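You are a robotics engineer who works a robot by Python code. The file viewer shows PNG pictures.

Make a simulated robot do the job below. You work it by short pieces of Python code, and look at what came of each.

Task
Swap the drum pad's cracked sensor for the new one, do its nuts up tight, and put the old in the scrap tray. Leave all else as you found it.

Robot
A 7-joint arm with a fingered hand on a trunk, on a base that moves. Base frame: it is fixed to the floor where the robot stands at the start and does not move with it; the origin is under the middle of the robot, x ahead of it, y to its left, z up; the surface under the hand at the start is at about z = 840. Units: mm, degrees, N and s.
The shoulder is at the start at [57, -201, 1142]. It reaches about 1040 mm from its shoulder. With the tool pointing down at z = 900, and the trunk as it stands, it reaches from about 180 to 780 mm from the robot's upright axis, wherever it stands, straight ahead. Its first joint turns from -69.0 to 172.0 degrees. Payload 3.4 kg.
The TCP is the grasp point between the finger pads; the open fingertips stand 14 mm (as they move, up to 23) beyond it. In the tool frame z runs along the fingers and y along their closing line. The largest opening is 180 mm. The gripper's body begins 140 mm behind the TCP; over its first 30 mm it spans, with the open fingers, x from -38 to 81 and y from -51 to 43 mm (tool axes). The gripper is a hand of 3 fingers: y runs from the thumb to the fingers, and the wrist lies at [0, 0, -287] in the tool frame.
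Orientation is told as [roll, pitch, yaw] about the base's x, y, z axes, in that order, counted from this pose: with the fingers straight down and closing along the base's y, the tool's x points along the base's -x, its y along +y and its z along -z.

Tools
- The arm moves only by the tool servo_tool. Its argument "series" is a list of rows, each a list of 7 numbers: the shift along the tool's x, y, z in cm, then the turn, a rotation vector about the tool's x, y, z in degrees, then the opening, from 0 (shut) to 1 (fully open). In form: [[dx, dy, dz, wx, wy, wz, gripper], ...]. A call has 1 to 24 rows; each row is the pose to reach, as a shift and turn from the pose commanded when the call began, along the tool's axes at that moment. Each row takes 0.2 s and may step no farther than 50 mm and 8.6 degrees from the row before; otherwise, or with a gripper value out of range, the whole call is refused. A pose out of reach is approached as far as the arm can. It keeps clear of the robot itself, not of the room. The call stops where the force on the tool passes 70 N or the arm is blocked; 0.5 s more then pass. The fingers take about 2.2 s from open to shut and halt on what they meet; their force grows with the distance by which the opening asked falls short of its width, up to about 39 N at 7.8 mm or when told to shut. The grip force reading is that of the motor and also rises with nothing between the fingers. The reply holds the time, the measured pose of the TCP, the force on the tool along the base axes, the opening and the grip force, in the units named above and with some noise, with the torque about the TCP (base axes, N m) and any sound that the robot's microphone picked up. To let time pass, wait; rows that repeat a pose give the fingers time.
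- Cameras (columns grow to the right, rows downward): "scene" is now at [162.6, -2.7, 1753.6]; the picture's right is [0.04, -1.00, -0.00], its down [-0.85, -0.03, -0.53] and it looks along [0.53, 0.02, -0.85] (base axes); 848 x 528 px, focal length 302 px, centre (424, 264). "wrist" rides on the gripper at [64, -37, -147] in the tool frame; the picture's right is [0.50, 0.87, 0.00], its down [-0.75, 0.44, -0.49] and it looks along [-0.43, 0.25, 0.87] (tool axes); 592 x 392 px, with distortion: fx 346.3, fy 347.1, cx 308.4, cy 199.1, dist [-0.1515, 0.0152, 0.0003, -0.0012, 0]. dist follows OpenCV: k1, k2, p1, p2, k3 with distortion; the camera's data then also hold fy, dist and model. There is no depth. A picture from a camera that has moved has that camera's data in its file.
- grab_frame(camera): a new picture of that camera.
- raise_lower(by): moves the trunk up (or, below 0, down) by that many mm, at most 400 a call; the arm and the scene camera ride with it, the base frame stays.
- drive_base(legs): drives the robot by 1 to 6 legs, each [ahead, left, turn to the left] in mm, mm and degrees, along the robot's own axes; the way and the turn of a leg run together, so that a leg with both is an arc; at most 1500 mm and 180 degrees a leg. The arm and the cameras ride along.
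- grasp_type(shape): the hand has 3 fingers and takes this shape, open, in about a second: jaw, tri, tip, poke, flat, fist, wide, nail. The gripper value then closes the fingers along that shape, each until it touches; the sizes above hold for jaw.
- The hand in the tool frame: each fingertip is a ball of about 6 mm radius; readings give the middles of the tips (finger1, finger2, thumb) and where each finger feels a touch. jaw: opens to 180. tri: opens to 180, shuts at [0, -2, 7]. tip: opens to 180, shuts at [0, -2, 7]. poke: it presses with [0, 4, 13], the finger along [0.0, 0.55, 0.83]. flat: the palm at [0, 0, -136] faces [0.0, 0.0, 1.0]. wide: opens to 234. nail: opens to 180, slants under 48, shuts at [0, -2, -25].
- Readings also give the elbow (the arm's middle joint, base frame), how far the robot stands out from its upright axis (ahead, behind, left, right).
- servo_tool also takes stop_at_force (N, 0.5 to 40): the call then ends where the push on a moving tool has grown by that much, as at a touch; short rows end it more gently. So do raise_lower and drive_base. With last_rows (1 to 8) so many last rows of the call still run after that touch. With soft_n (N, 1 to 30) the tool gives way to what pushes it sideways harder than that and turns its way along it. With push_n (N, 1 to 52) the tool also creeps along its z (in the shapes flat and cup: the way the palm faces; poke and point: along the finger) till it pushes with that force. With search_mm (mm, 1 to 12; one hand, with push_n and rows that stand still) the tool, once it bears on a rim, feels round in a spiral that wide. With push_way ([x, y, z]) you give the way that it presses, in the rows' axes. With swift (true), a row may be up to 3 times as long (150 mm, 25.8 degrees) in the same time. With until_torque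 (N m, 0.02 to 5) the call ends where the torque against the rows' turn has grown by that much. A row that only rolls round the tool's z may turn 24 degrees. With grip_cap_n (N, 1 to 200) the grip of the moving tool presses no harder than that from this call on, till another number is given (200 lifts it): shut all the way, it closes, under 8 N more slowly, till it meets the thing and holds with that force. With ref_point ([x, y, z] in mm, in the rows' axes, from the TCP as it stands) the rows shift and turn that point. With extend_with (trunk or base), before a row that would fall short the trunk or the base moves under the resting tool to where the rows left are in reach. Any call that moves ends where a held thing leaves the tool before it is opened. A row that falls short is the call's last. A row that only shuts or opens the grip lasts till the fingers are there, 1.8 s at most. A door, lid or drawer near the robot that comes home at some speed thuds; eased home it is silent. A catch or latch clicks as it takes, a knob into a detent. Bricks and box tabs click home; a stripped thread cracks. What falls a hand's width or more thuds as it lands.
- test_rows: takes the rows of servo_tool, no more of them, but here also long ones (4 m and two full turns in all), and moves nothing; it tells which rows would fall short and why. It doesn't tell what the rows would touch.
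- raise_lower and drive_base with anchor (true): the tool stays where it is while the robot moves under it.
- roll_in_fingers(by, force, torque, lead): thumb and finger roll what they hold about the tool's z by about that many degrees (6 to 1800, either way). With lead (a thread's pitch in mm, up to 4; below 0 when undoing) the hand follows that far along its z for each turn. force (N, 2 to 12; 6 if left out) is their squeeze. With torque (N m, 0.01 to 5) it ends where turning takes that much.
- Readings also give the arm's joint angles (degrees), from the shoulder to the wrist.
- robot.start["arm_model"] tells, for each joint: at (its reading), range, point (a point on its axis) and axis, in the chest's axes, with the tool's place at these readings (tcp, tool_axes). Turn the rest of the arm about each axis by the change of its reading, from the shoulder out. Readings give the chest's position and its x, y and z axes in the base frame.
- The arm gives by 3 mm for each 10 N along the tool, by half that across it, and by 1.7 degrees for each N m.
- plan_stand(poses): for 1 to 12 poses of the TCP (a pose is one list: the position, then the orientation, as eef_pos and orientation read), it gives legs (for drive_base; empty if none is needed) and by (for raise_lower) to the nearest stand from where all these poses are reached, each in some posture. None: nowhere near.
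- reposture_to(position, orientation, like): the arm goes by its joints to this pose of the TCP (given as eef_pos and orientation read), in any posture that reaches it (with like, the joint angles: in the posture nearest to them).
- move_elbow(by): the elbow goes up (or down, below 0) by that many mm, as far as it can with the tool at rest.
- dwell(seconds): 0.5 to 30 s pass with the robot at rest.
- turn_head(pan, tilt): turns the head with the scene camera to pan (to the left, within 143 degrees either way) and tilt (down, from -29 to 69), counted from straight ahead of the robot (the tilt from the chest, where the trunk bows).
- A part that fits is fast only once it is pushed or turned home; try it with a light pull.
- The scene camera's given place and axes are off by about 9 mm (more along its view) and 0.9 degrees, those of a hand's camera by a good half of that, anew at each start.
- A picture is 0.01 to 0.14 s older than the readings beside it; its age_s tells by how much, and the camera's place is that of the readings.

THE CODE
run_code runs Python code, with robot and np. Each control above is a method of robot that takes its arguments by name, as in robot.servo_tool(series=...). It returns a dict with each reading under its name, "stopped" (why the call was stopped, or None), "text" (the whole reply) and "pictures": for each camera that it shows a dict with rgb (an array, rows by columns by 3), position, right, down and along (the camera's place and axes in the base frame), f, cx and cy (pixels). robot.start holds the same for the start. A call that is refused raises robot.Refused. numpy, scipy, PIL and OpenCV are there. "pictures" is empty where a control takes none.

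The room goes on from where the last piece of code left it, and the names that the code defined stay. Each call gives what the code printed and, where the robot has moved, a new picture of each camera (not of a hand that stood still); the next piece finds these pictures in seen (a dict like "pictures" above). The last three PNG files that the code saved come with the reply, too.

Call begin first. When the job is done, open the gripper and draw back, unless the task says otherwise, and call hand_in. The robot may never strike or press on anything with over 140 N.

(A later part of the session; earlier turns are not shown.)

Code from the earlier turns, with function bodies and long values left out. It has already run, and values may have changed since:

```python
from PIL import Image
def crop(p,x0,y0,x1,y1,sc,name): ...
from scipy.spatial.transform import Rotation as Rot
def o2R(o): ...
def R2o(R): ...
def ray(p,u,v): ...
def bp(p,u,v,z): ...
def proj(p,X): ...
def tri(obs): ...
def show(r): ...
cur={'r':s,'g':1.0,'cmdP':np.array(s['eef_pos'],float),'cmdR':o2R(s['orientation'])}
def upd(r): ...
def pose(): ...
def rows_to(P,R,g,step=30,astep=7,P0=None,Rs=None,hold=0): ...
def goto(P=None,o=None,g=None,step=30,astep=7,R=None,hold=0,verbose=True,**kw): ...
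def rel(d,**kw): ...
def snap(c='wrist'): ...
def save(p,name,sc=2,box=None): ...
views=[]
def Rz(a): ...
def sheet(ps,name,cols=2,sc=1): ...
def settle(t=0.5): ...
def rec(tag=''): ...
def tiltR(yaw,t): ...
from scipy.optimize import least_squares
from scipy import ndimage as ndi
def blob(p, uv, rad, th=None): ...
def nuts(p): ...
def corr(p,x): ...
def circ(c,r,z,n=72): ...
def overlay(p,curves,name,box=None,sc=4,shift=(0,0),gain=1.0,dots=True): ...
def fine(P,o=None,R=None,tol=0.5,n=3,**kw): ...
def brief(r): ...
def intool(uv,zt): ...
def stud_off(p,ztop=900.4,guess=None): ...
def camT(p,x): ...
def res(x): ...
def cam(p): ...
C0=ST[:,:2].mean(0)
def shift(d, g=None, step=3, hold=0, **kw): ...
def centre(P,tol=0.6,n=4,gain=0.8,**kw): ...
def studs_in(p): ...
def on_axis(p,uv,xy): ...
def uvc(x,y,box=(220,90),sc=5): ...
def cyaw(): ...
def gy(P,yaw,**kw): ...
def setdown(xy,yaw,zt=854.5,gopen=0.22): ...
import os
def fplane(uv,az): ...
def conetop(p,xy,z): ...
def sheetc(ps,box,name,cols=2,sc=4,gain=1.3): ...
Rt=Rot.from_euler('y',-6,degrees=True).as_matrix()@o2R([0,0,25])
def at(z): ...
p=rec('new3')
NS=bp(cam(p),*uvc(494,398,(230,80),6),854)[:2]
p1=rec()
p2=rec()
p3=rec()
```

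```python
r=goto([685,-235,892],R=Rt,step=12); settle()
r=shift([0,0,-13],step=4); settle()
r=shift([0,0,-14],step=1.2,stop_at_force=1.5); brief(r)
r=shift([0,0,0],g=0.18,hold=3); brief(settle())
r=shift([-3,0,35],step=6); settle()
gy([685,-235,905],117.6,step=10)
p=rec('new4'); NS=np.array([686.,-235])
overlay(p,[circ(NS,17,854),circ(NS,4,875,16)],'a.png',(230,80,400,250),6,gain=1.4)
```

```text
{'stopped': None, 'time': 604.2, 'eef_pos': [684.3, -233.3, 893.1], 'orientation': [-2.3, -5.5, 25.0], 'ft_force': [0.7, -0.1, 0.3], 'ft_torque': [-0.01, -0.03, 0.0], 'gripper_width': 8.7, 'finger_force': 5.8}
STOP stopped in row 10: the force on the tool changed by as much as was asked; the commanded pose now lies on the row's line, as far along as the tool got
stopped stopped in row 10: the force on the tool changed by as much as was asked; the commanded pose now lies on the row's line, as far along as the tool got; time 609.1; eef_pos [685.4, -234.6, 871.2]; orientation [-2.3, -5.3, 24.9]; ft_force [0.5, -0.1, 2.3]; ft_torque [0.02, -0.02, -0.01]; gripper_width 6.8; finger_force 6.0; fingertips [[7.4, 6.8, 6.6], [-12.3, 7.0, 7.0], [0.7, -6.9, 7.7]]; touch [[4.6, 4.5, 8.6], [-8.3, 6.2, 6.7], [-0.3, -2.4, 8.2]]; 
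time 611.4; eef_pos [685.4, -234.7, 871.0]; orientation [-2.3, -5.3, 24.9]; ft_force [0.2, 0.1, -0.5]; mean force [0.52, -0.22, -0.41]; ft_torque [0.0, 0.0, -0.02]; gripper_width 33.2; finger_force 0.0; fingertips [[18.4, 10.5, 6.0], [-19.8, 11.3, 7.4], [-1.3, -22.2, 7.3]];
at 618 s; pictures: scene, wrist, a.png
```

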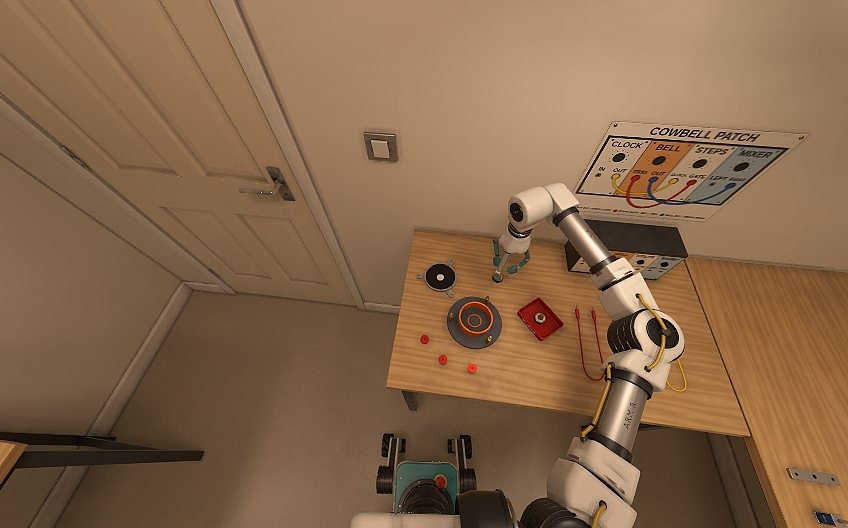

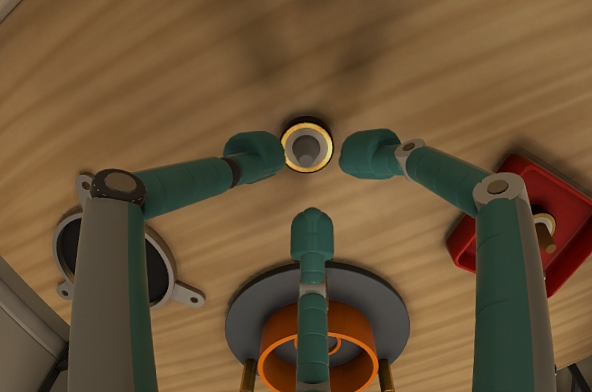

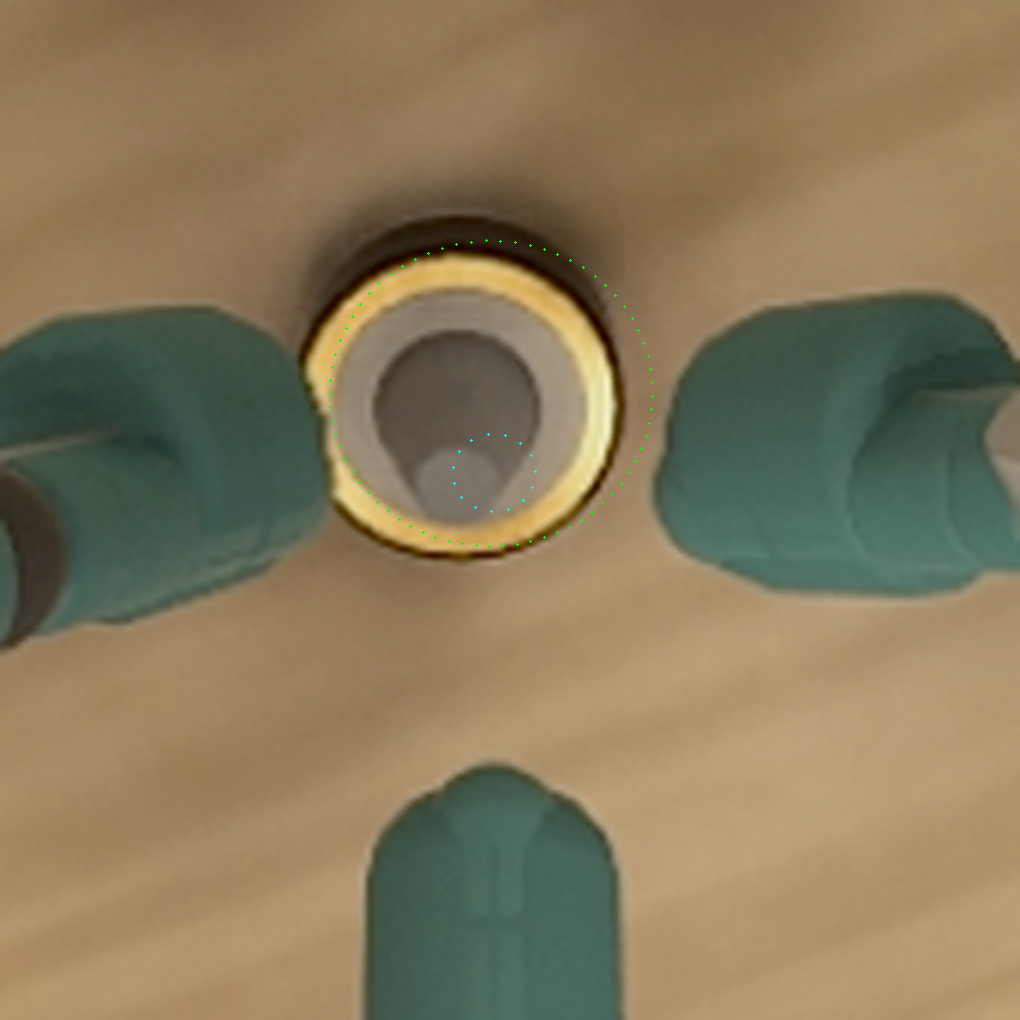

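```python
NS=bp(cam(p),*uvc(459,404,(230,80),6),854)[:2]; print(NS)
r=shift(np.r_[NS,873]-pose()[0],step=2.5,stop_at_force=2,g=0.14); brief(settle())
print(centre(np.r_[NS,869.8],tol=1.0,stop_at_force=2))
p1=rec()
pog=[v for v in views if v['tag']=='old_pre'][0]
sheetc([pog,p1],(240,100,390,240),'a.png',2,5)
```

```text
[ 687.26 -231.78]
time 621.8; eef_pos [687.4, -232.1, 872.8]; orientation [-0.2, 0.0, 117.7]; ft_force [-0.1, 1.0, -0.5]; mean force [0.05, 0.48, -0.43]; ft_torque [0.02, -0.03, 0.01]; gripper_width 25.4; finger_force 0.0; fingertips [[16.7, 8.9, 6.9], [-16.0, 9.7, 6.8], [-0.7, -19.2, 6.7]]; 
[ 687.7 -230.5  869.1]
at 627 s; pictures: scene, wrist, a.png
```

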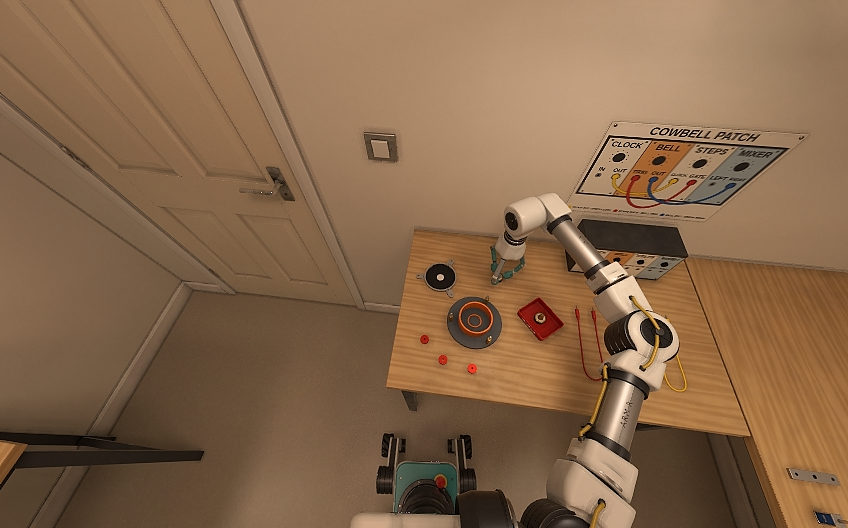

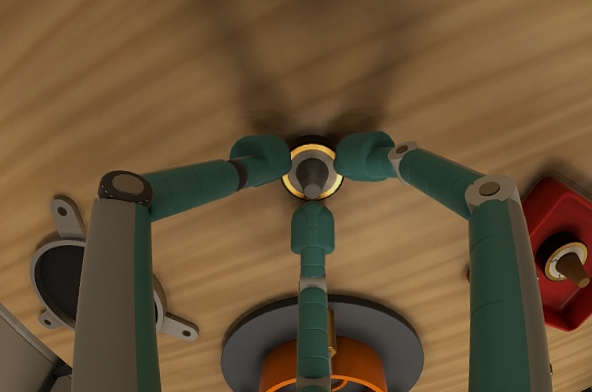

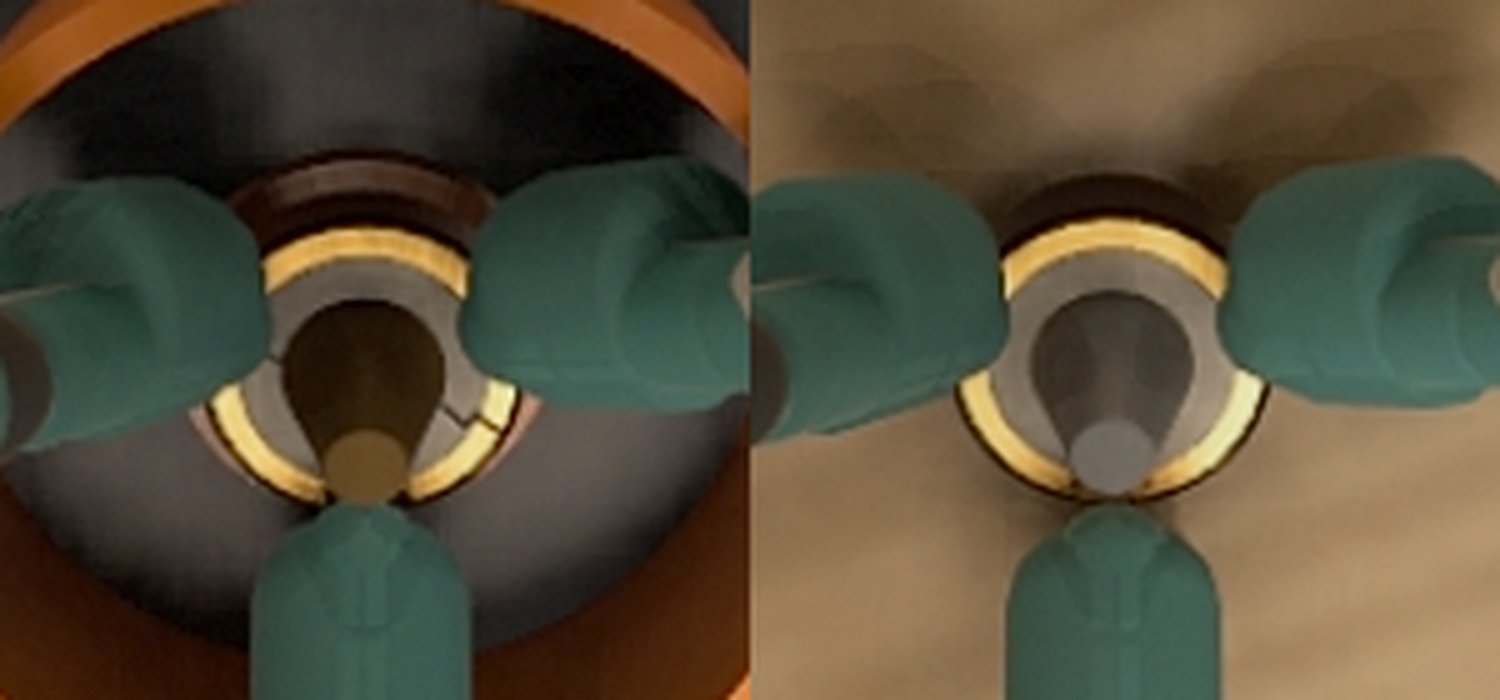

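```python
r=shift([0,0,0],g=0.0,hold=4,grip_cap_n=6); brief(settle()); ZG=pose()[0][2]
r=shift([0,0,80],step=8); settle()
gy([528.3,-141.4,948],117.6,step=20)
gy([528.3,-141.4,905],117.6,step=10)
r=shift(np.array([528.3,-141.4,888.4])-pose()[0],step=2,stop_at_force=2); brief(settle())
p1=rec('new_over')
pol=[v for v in views if v['tag']=='old_lift'][0]
print(studs_in(pol),pol['P']); print(studs_in(p1),p1['P'])
sheetc([pol,p1],(240,100,390,240),'a.png',2,5,gain=1.6)
```

```text
time 629.8; eef_pos [687.7, -230.6, 869.2]; orientation [-0.2, 0.0, 117.7]; ft_force [-0.1, -1.0, 0.1]; mean force [0.11, -0.1, 0.53]; ft_torque [-0.01, -0.02, 0.0]; gripper_width 10.9; finger_force 6.5; fingertips [[10.3, 5.6, 7.7], [-7.0, 4.5, 7.3], [1.3, -11.1, 6.7]]; touch [[6.1, 3.5, 8.0], [-5.2, 2.9, 8.7], [-0.4, -6.9, 7.9]]; 
time 640.8; eef_pos [527.2, -142.6, 889.4]; orientation [0.0, -0.1, 117.7]; ft_force [-0.6, -0.5, 0.6]; mean force [0.17, 0.29, 0.0]; ft_torque [0.04, 0.03, 0.01]; gripper_width 10.9; finger_force 5.9; fingertips [[10.3, 5.6, 7.7], [-7.0, 4.5, 7.3], [1.3, -11.1, 6.7]]; touch [[5.8, 3.2, 7.5], [-4.9, 3.3, 7.8], [0.7, -7.3, 7.6]]; 
[(0, array([530.6, -64.1, 901. ])), (1, array([ 459. , -175.2,  901. ])), (2, array([ 591.4, -180.8,  901. ]))] [ 528.3 -141.4  888.4]
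[(0, array([530.5, -65.5, 901. ])), (1, array([ 459.3, -175.8,  901. ])), (2, array([ 591.2, -181.4,  901. ]))] [ 527.2 -142.7  889.4]
at 641 s; pictures: scene, wrist, a.png
```

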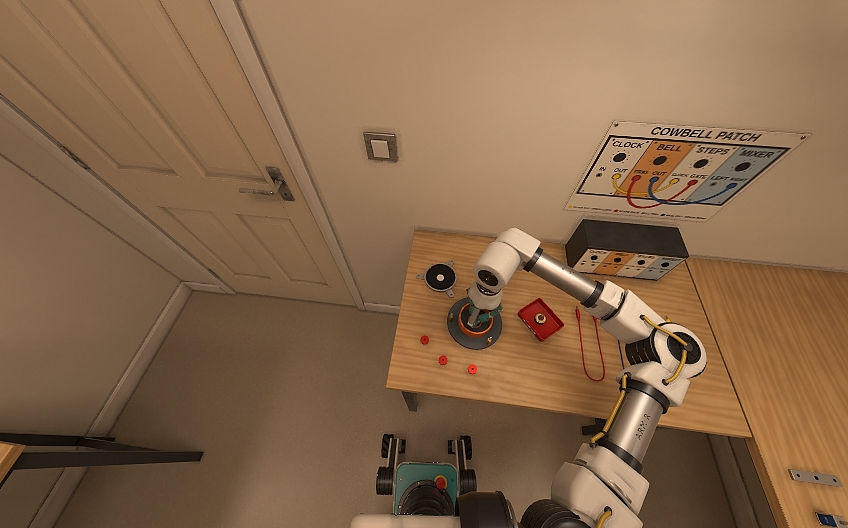

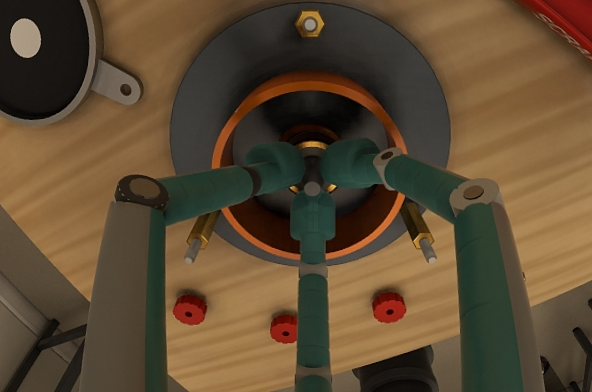

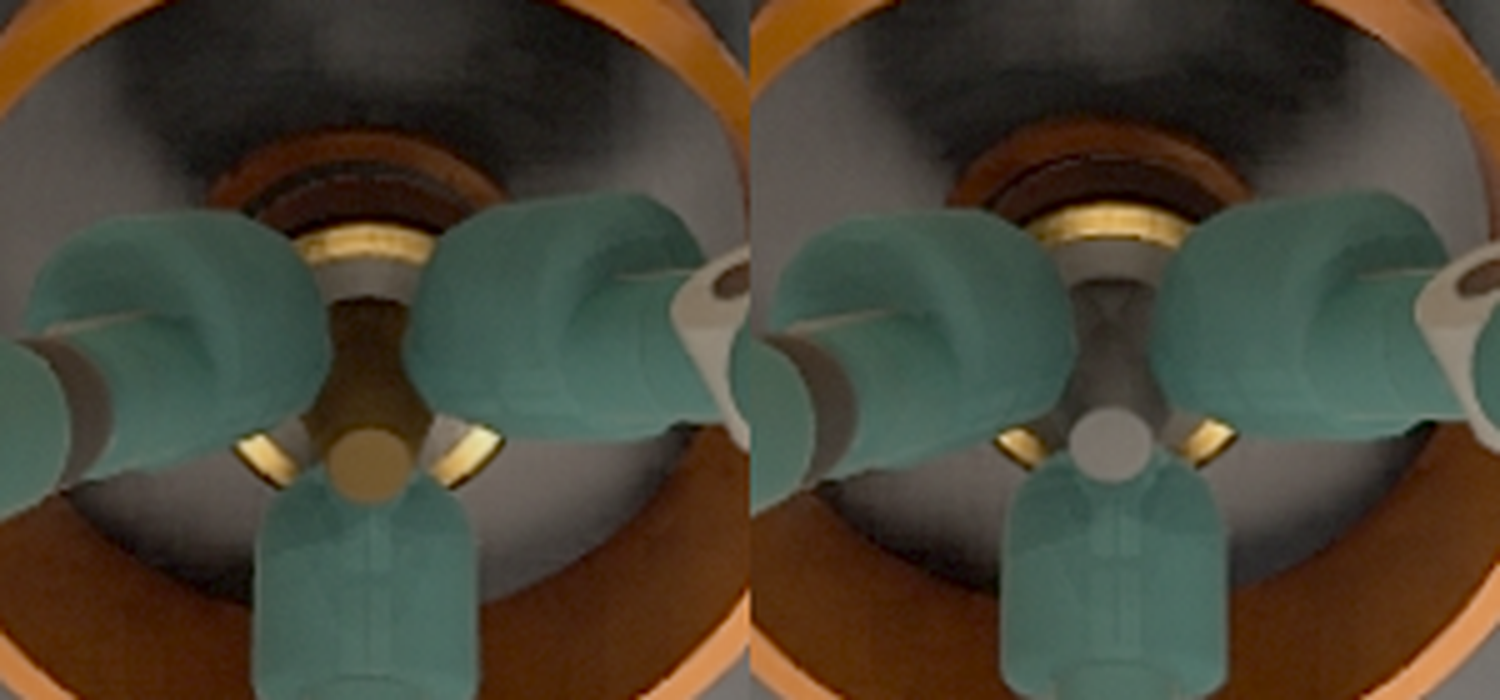

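```python
def ringfit(p,c0,r0,z,sign=1,angs=None,chan=None,w=2.5):
    # edge points along radial lines; fit circle on plane z
    q=cam(p); im=p['rgb'].astype(float)
    g=(im[...,0]-im[...,2]) if chan is None else chan(im)
    pts=[]
    for a in (np.arange(0,360,6) if angs is None else angs):
        e=np.array([np.cos(np.radians(a)),np.sin(np.radians(a))]); rs=np.arange(r0-w,r0+w,0.1)
        uv=np.array([proj(q,[*(c0+e*r_),z]) for r_ in rs]); v=ndi.map_coordinates(g,[uv[:,1],uv[:,0]],order=1)
        d=ndi.gaussian_filter1d(v,3,order=1)*(-sign); k=d.argmax()
        if 2<k<len(rs)-3: pts.append((*(c0+e*rs[k]),d[k]))
    pts=np.array(pts); pts=pts[pts[:,2]>0.3*np.percentile(pts[:,2],80)]
    s_=least_squares(lambda x:np.hypot(pts[:,0]-x[0],pts[:,1]-x[1])-x[2],[*c0,r0],loss='cauchy',f_scale=0.2)
    return s_.x,len(pts),np.median(abs(s_.fun))
ps=[v for v in views if v['tag']=='seat'][0]
def cent(p): 
    z=studs_in(p); return np.mean([x[1][:2] for x in z],0) if len(z)==3 else None
print('seat',ringfit(ps,C0,21.5,853),ringfit(ps,C0,18.3,853,sign=-1,w=1.5),cent(ps),ringfit(ps,C0,52,882))
for p,xy,zt in [(pol,(368,468),-6.1),(p1,(360,446),-5.8)]:
    t=intool(uvc(*xy,(240,100),5),zt); print(t,p['P']+p['R']@t,cent(p),ringfit(p,C0,52,882))
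pg=[v for v in views if v['tag']=='old_grip'][0]; t=intool(uvc(368,468,(240,100),5),-6.1); print(pg['P']+pg['R']@t,cent(pg),ringfit(pg,C0,52,882))
```

```text
seat (array([ 527.23, -141.23,   21.59]), 60, np.float64(0.04569169515396254)) (array([ 527.39, -141.32,   18.22]), 60, np.float64(0.05209644514214418)) [ 527.53 -141.03] (array([ 526.97, -140.92,   51.55]), 58, np.float64(0.0898450659548935))
[-1.02  0.64 -6.1 ] [ 527.26 -140.79  894.5 ] [ 527.   -140.03] (array([ 526.65, -140.03,   52.03]), 49, np.float64(0.1490118682793451))
[ 0.54 -1.15 -5.8 ] [ 528.48 -142.66  895.2 ] [ 527.  -140.9] (array([ 526.54, -140.84,   51.72]), 49, np.float64(0.08080065925675228))
[ 527.36 -142.19  883.  ] [ 527.4  -141.93] (array([ 526.79, -141.76,   51.66]), 47, np.float64(0.1326876521039395))
at 641 s; pictures: none, as the robot has not moved
```

```python
def puck_err():
    p=rec(); t=np.array([0.54,-1.15,29.0]); X=p['P']+p['R']@t; c=cent(p)+[-0.2,-0.2]
    return c-X[:2],p
r=shift([-1.7,1.6,-4.5],step=1.5,stop_at_force=1.5); e,p=puck_err(); print(p['P'],e)
for i in range(3):
    if np.linalg.norm(e)<0.7: break
    shift([*(e*0.7),0]); e,p=puck_err(); print(p['P'],e)
r=shift([0,0,875.5-pose()[0][2]],step=0.8,stop_at_force=1.5); brief(r); e,p=puck_err(); print(p['P'],e); brief(cur['r'])
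sheetc([pg,p],(240,100,390,240),'a.png',2,5,gain=1.6)
```

```text
[ 526.3 -141.1  885.9] [-0.11  0.57]
STOP stopped in row 4: the force on the tool changed by as much as was asked; the commanded pose now lies on the row's line, as far along as the tool got
stopped stopped in row 4: the force on the tool changed by as much as was asked; the commanded pose now lies on the row's line, as far along as the tool got; time 644.4; eef_pos [525.7, -141.0, 884.3]; orientation [0.0, -0.1, 117.7]; ft_force [-0.2, 0.0, 0.8]; ft_torque [0.03, -0.01, 0.03]; gripper_width 11.0; finger_force 6.2; fingertips [[10.3, 5.6, 7.7], [-7.0, 4.5, 7.3], [1.3, -11.1, 6.7]]; touch [[5.7, 2.7, 8.8], [-4.8, 3.3, 7.8], [0.1, -7.5, 8.9]]; 
[ 525.7 -141.   884.3] [0.39 0.73]
time 644.9; eef_pos [525.7, -141.0, 884.3]; orientation [0.0, -0.1, 117.7]; ft_force [-0.1, -0.3, 1.5]; mean force [0.76, 0.37, 1.06]; ft_torque [0.02, 0.06, -0.01]; gripper_width 11.0; finger_force 6.6; fingertips [[10.3, 5.6, 7.7], [-7.0, 4.5, 7.3], [1.3, -11.1, 6.7]]; touch [[5.4, 3.4, 7.7], [-4.5, 3.0, 8.0], [0.7, -7.0, 7.7]];
at 645 s; pictures: scene, wrist, a.png
```

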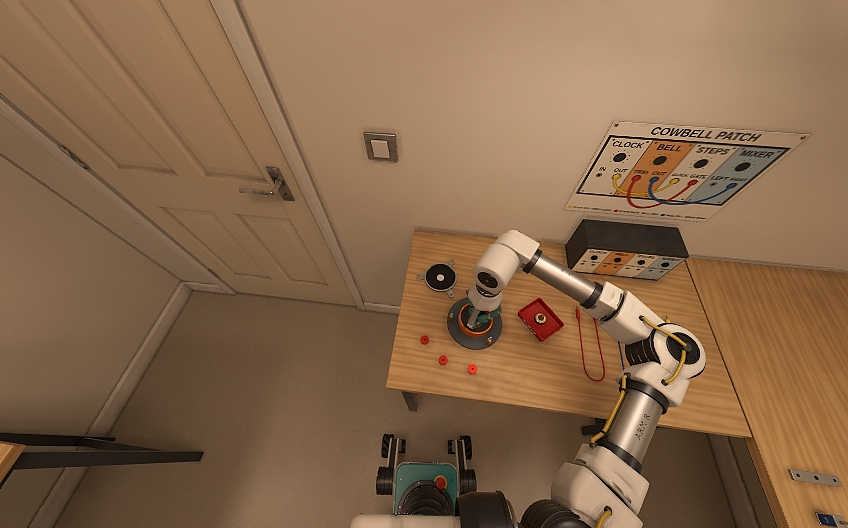

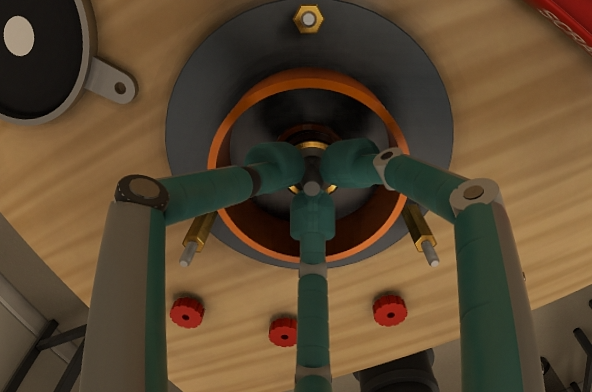

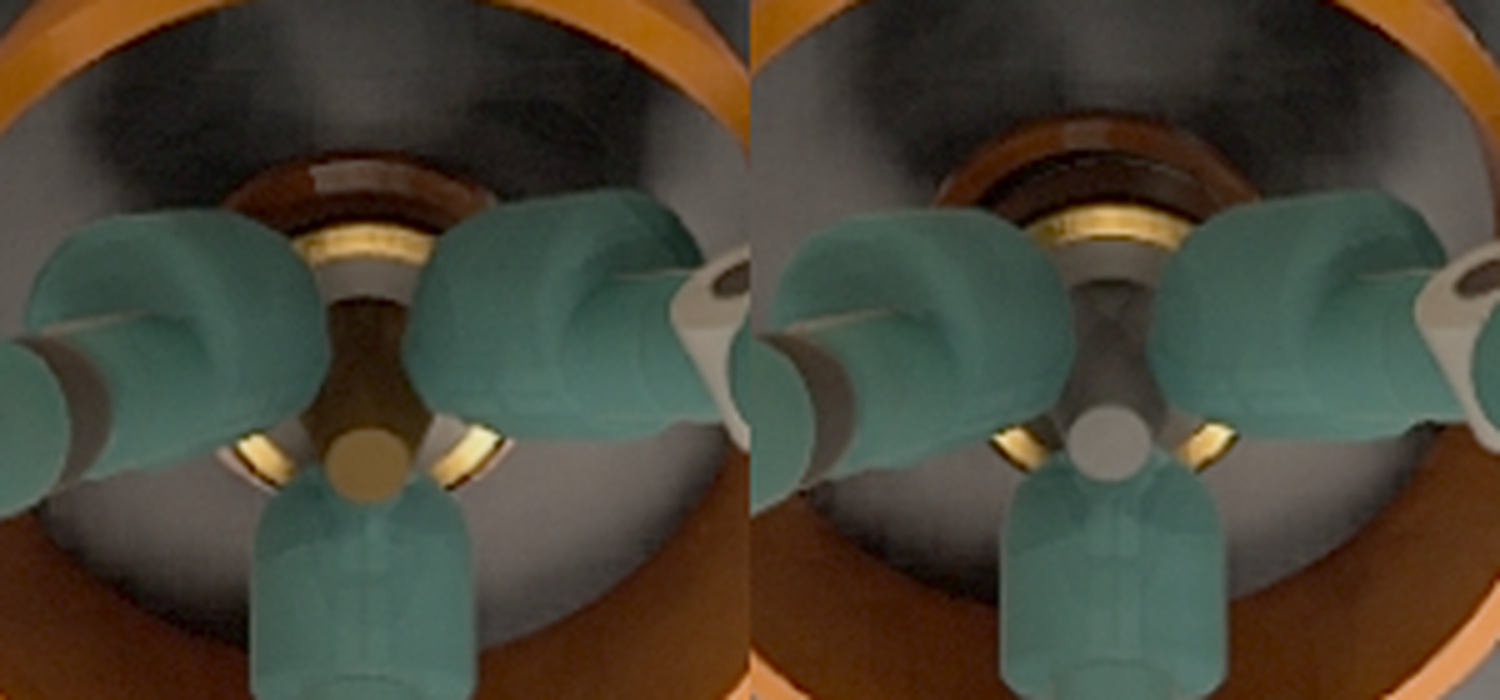

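```python
shift([1.5,0.4,1.5]); e,p1=puck_err(); print(p1['P'],e)
r=shift([0,0,875.5-pose()[0][2]],step=0.8,stop_at_force=1.5); brief(r); e,p=puck_err(); print(p['P'],e); brief(cur['r'])
sheetc([p1,p],(240,100,390,240),'a.png',2,5,gain=1.8)
```

```text
[ 528.3 -141.6  886.4] [-1.88  1.13]
STOP stopped in row 4: the force on the tool changed by as much as was asked; the commanded pose now lies on the row's line, as far along as the tool got
stopped stopped in row 4: the force on the tool changed by as much as was asked; the commanded pose now lies on the row's line, as far along as the tool got; time 647.3; eef_pos [526.1, -141.4, 884.5]; orientation [0.0, 0.0, 117.7]; ft_force [0.7, 0.9, 0.8]; ft_torque [0.01, -0.02, 0.04]; gripper_width 12.4; finger_force 6.0; fingertips [[10.3, 5.6, 7.7], [-7.0, 4.5, 7.3], [-0.2, -10.8, 6.5]]; touch [[7.1, 2.9, 7.4], [-3.9, 2.8, 7.7], [0.1, -6.4, 7.1]]; 
[ 526.1 -141.4  884.6] [-1.17  0.64]
time 647.8; eef_pos [526.1, -141.4, 884.6]; orientation [0.0, 0.0, 117.7]; ft_force [-0.1, -0.5, 0.2]; mean force [-0.02, 0.57, 1.07]; ft_torque [-0.04, 0.0, -0.02]; gripper_width 12.4; finger_force 6.3; fingertips [[10.3, 5.6, 7.7], [-7.0, 4.5, 7.3], [-0.2, -10.8, 6.5]]; touch [[6.9, 2.7, 8.5], [-3.5, 3.0, 8.2], [-0.2, -7.3, 6.9]];
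at 648 s; pictures: scene, wrist, a.png
```

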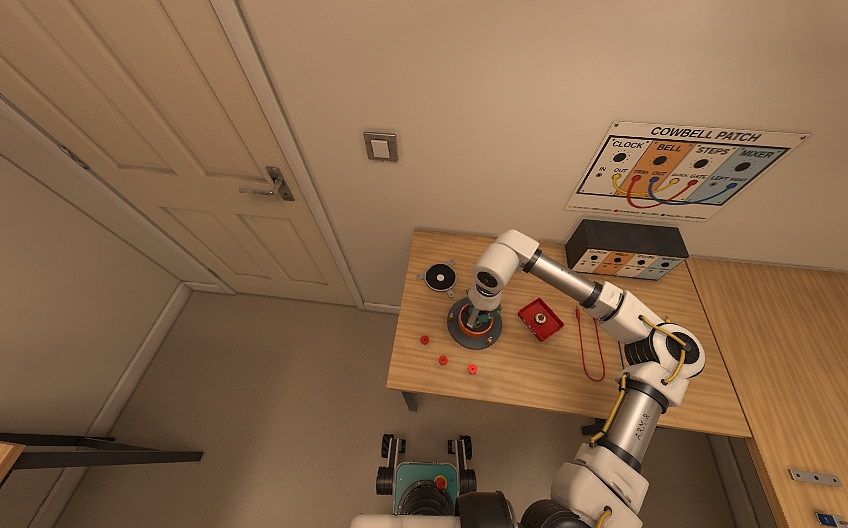

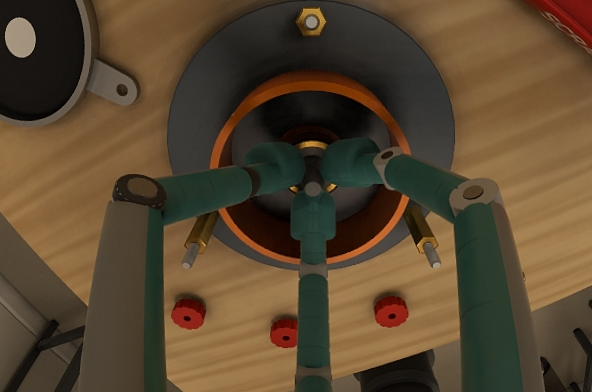

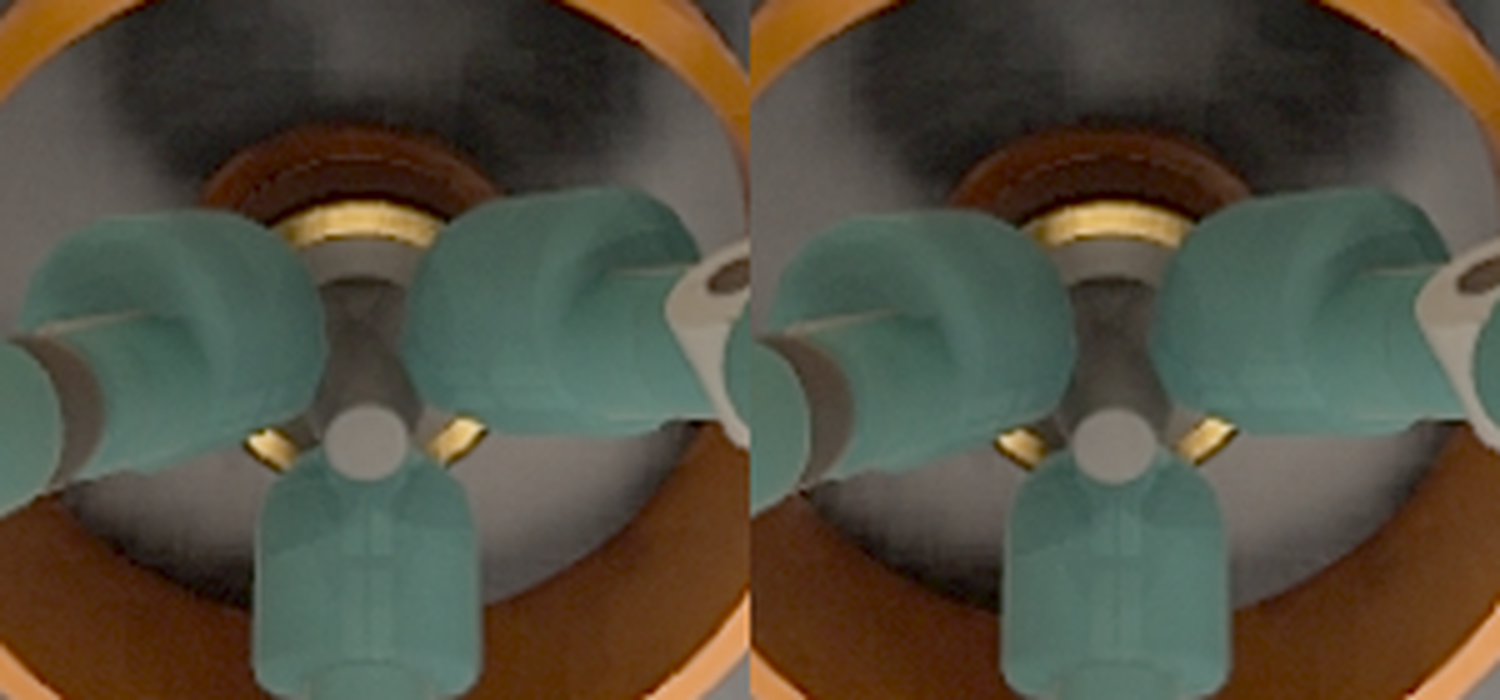

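```python
def recavg(n=6,tag=''):
    p=rec(tag); acc=p['rgb'].astype(float)
    for i in range(n-1):
        robot.dwell(seconds=0.5) if False else None
        acc+=robot.grab_frame(camera='wrist')['pictures']['wrist']['rgb']
    p['rgbf']=acc/n; p['rgb']=np.round(acc/n).astype(np.uint8); return p
p=recavg(8)
c=cent(p)+[-0.2,-0.2]
X=p['P']+p['R']@np.array([0.54,-1.15,29.0]); print(c,X)
box=(275,115,350,200)
overlay(p,[circ(c,21.6,855,40),circ(c,18.2,855,40),circ(X,17.3,855,40),circ(X,17.3,869,40)],'a.png',box,14,gain=2.0)
overlay(p,[],'b.png',box,14,gain=2.0)
```

```text
[ 526.17 -140.83] [ 527.37 -141.44  855.5 ]
at 648 s; pictures: scene, wrist, a.png, b.png
```

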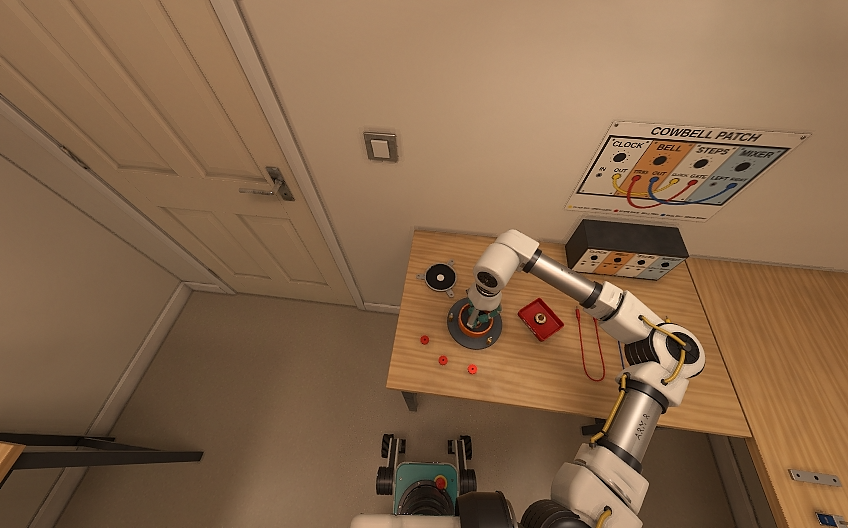

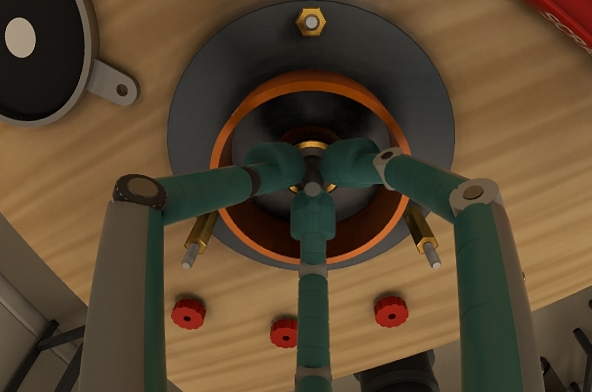

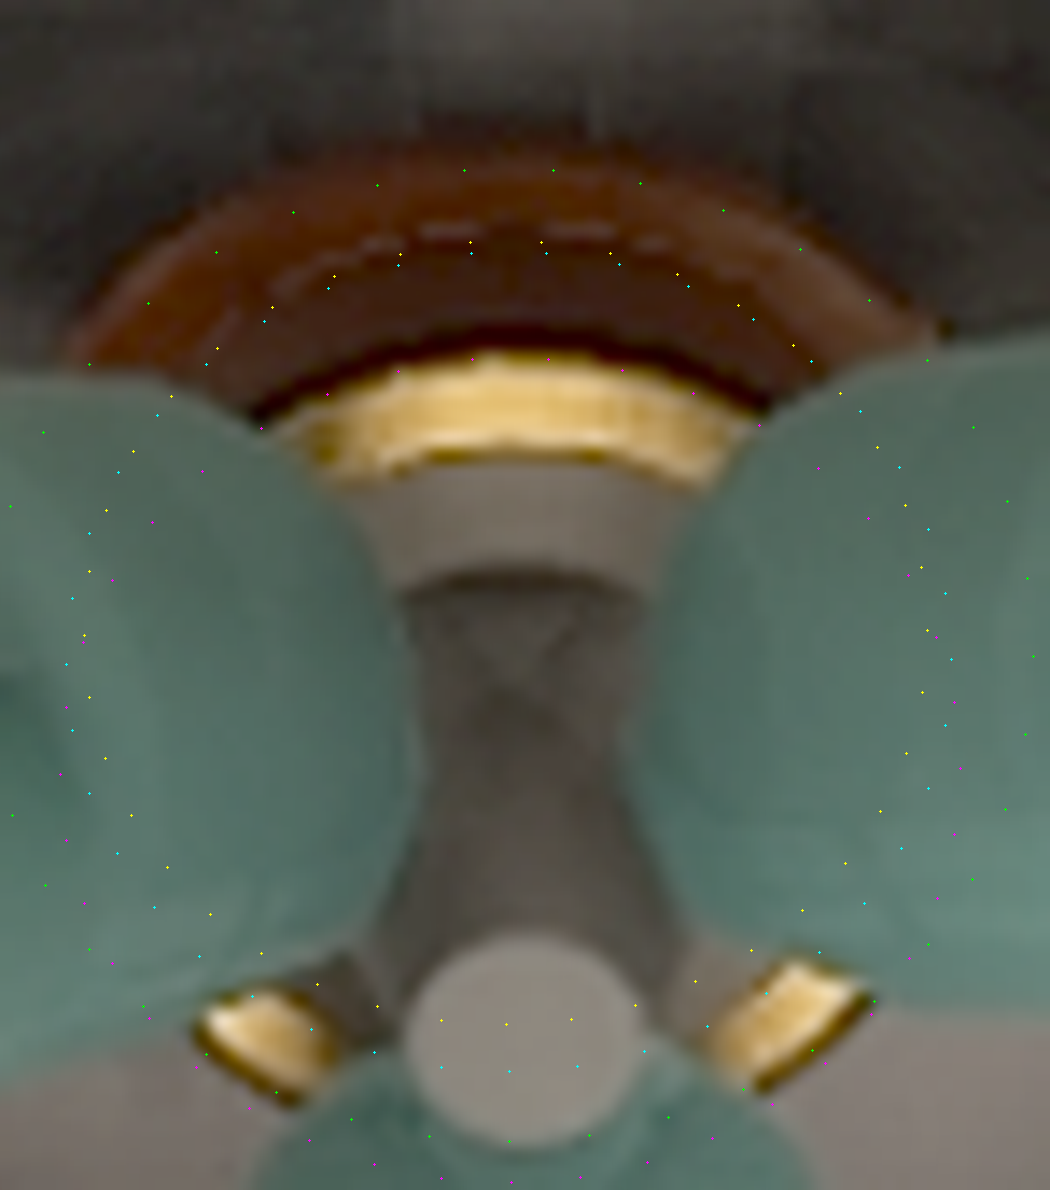

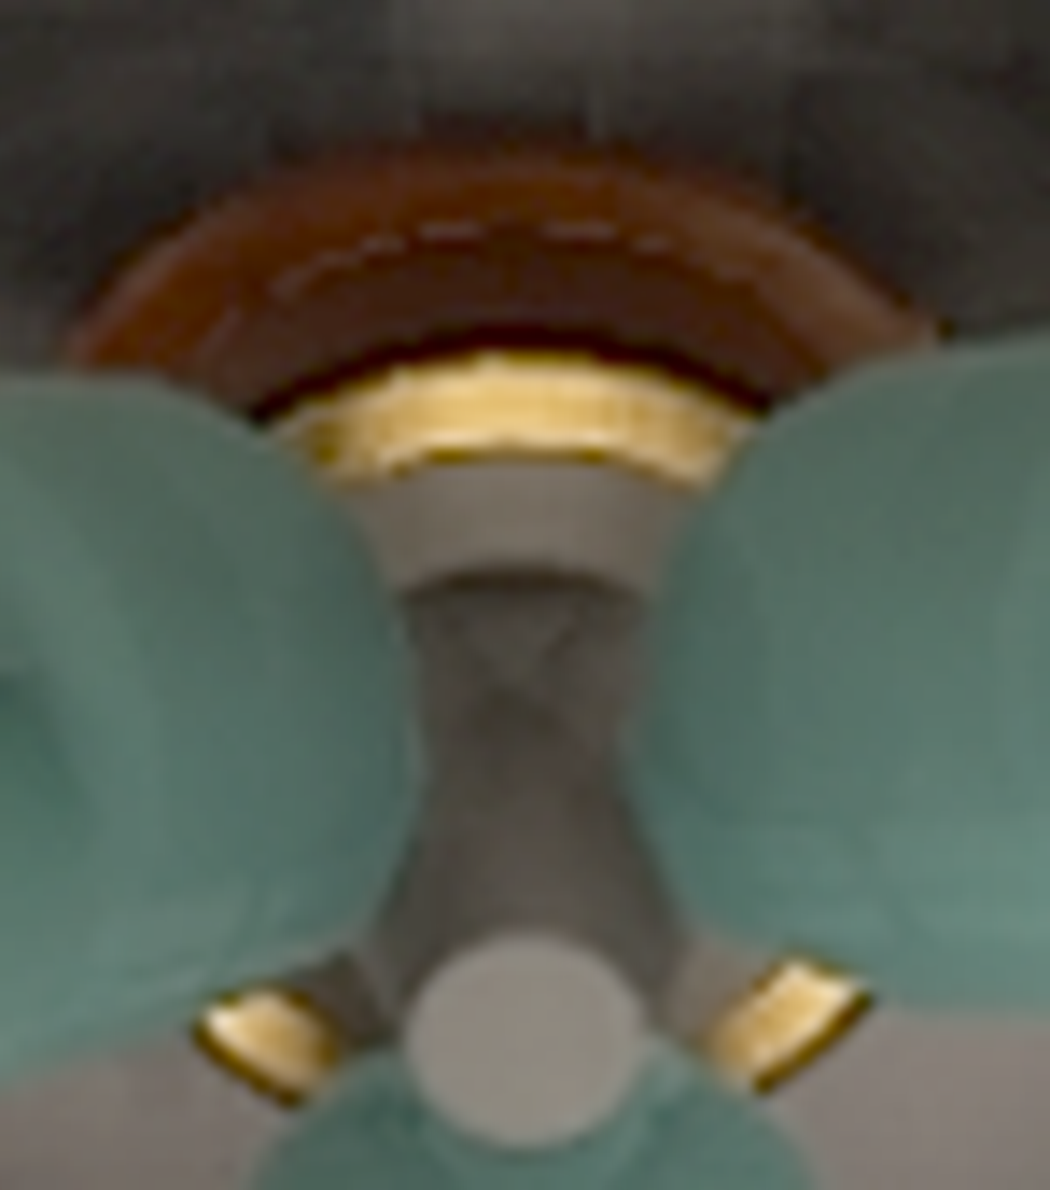

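```python
for i in range(4):
    r=shift([-0.84*0.6,0.54*0.6,-0.3]); e,p=puck_err(); r=cur['r']; print(p['P'],e,r['mean force'])
    if r['mean force'][2]<0.6 or r['mean force'][2]>3: break
overlay(p,[],'b.png',box,10,gain=2.0)
```

```text
[ 526.3 -141.7  884.8] [-0.11  0.63] [0.14, 0.35, 0.18]
at 649 s; pictures: scene, wrist, b.png
```

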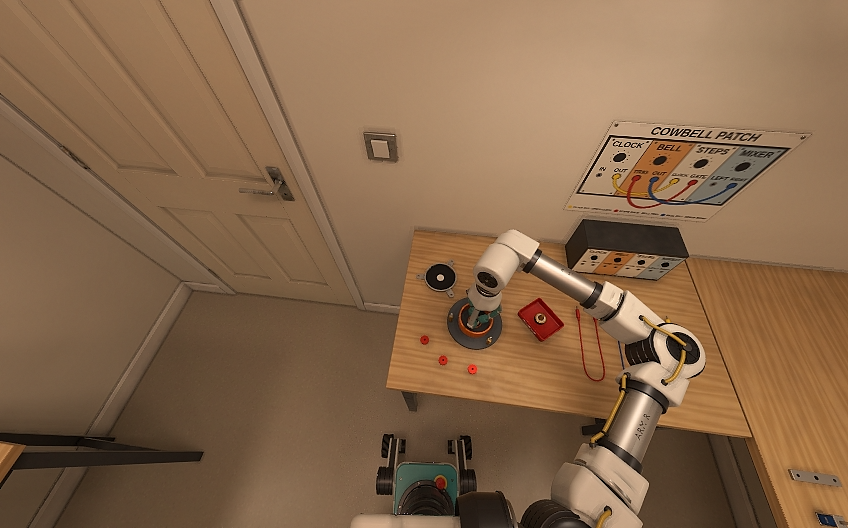

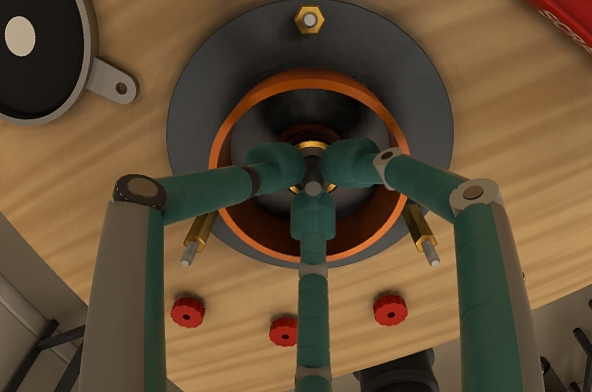

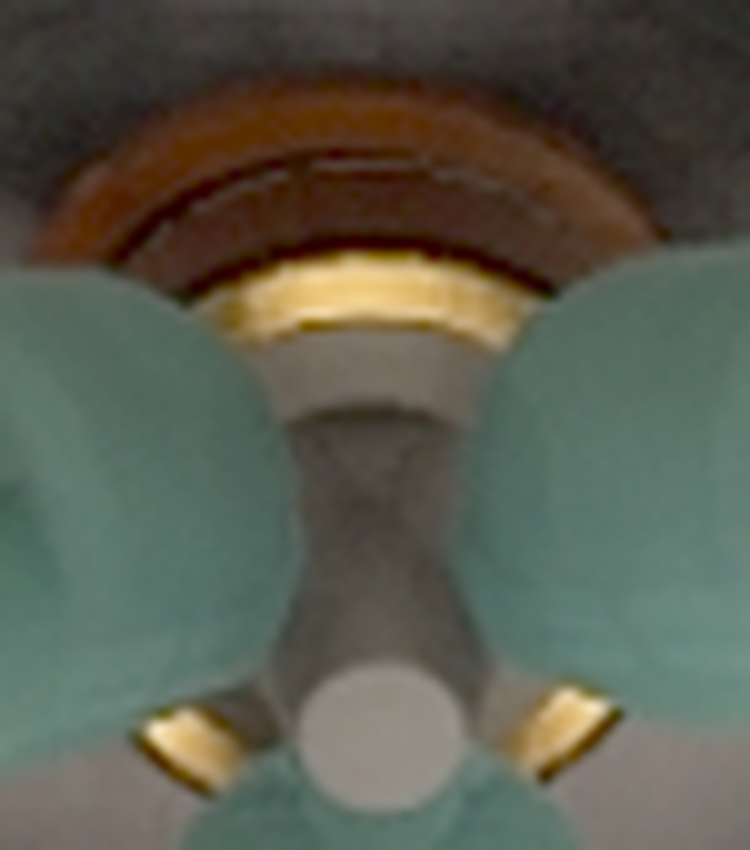

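```python
r=shift([0.45,0.7,-0.3]); e,p1=puck_err(); print(p1['P'],e,cur['r']['mean force'])
r=shift([0,0,875.5-pose()[0][2]],step=0.8,stop_at_force=2); brief(r); e,p=puck_err(); print(p['P'],e); brief(cur['r'])
sheetc([p1,p],box,'a.png',2,9,gain=2.0)
```

```text
[ 526.6 -141.4  885.4] [-1.15  0.23] [-0.13, 0.16, -0.01]
STOP stopped in row 9: the force on the tool changed by as much as was asked; the commanded pose now lies on the row's line, as far along as the tool got
stopped stopped in row 9: the force on the tool changed by as much as was asked; the commanded pose now lies on the row's line, as far along as the tool got; time 652.9; eef_pos [526.3, -140.6, 878.7]; orientation [0.0, 0.0, 117.7]; ft_force [0.2, -0.4, 0.4]; ft_torque [-0.05, 0.01, 0.01]; gripper_width 9.9; finger_force 6.2; fingertips [[10.3, 5.6, 7.7], [-7.0, 4.5, 7.3], [-0.3, -11.2, 7.1]]; touch [[7.0, 2.4, 8.0], [-4.3, 4.1, 7.4], [0.9, -6.6, 7.9]]; 
[ 526.3 -140.6  878.7] [-0.84 -1.06]
time 653.4; eef_pos [526.3, -140.6, 878.7]; orientation [0.0, 0.0, 117.7]; ft_force [-0.3, -0.5, 0.6]; mean force [0.18, -1.0, 1.37]; ft_torque [0.02, 0.04, 0.0]; gripper_width 9.9; finger_force 6.6; fingertips [[10.3, 5.6, 7.7], [-7.0, 4.5, 7.3], [-0.3, -11.2, 7.1]]; touch [[6.8, 3.6, 8.0], [-3.7, 2.9, 8.2], [0.7, -6.7, 8.2]];
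at 653 s; pictures: scene, wrist, a.png
```

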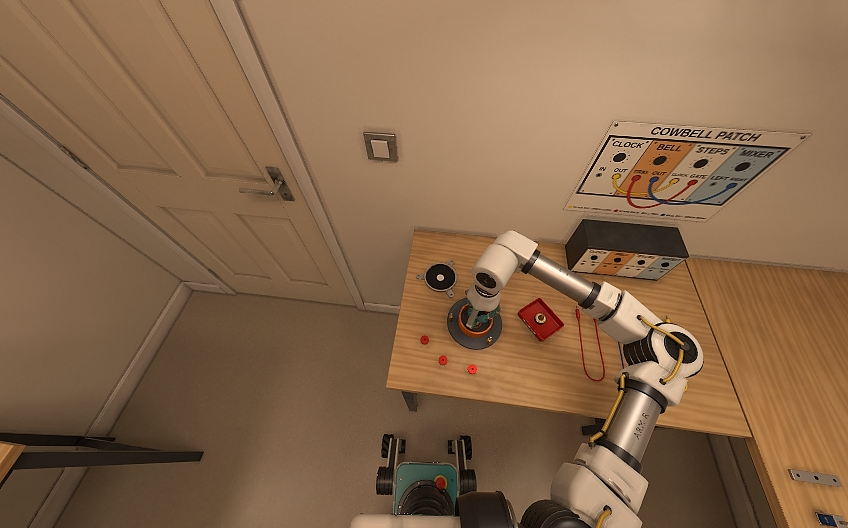

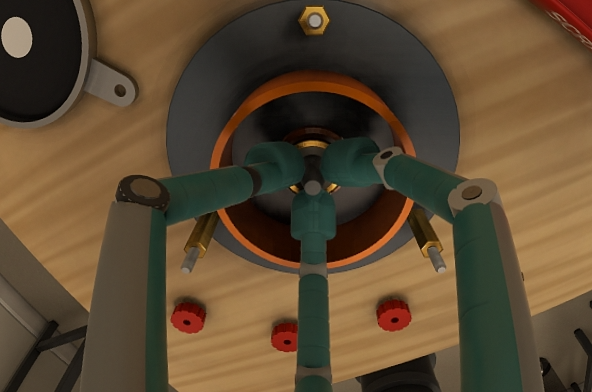

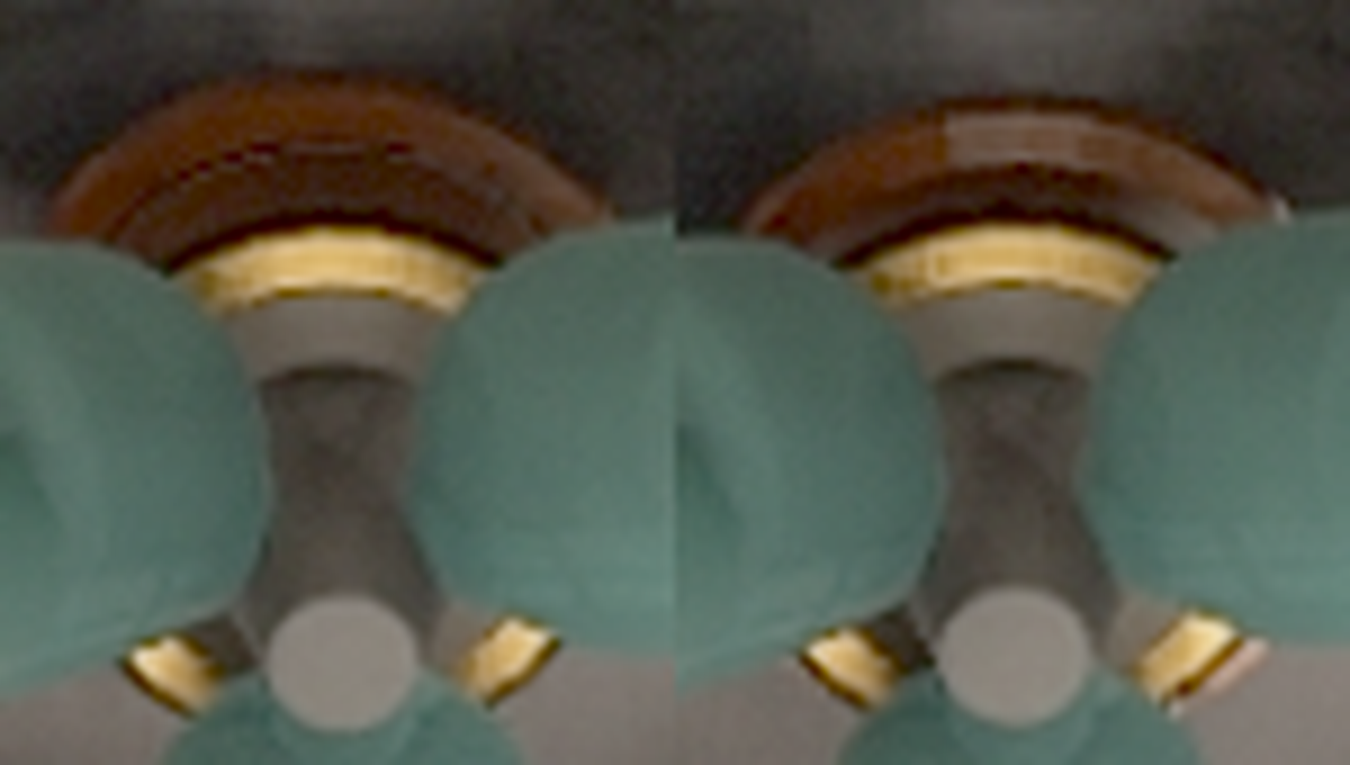

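```python
r=shift([0,0,0],g=0.14,hold=3); brief(settle())
r=shift([0,0,35],step=5); settle()
gy([C0[0],C0[1],935],117.6,g=0.6)
p=recavg(4,'newin'); c=cent(p)
pi1=[v for v in views if v['tag']=='in1'][0]
ims=[]
for q in (pi1,p):
    c=cent(q)+[-0.2,-0.2]
    print(c,ringfit(q,c,16.8,862,w=1.5))
    overlay(q,[circ(c,21.6,854),circ(c,17,862),circ(c,4,883,16)],'t.png',(260,90,360,190),7,gain=1.4); ims.append(np.array(Image.open('t.png')))
os.remove('t.png'); Image.fromarray(np.hstack(ims)).save('a.png')
```

```text
time 655.6; eef_pos [526.4, -140.5, 878.4]; orientation [0.0, -0.1, 117.7]; ft_force [0.0, 0.1, 0.3]; mean force [-0.01, 0.16, 0.12]; ft_torque [0.02, -0.03, 0.03]; gripper_width 25.7; finger_force 0.0; fingertips [[16.6, 9.5, 7.9], [-16.3, 8.6, 6.9], [0.2, -19.0, 6.9]]; 
[ 527.53 -141.13] (array([ 528.03, -141.21,   16.71]), 58, np.float64(0.10157993786457453))
[ 527.7  -141.77] (array([ 528.35, -141.48,   16.68]), 54, np.float64(0.06554429411650808))
at 660 s; pictures: scene, wrist, a.png
```

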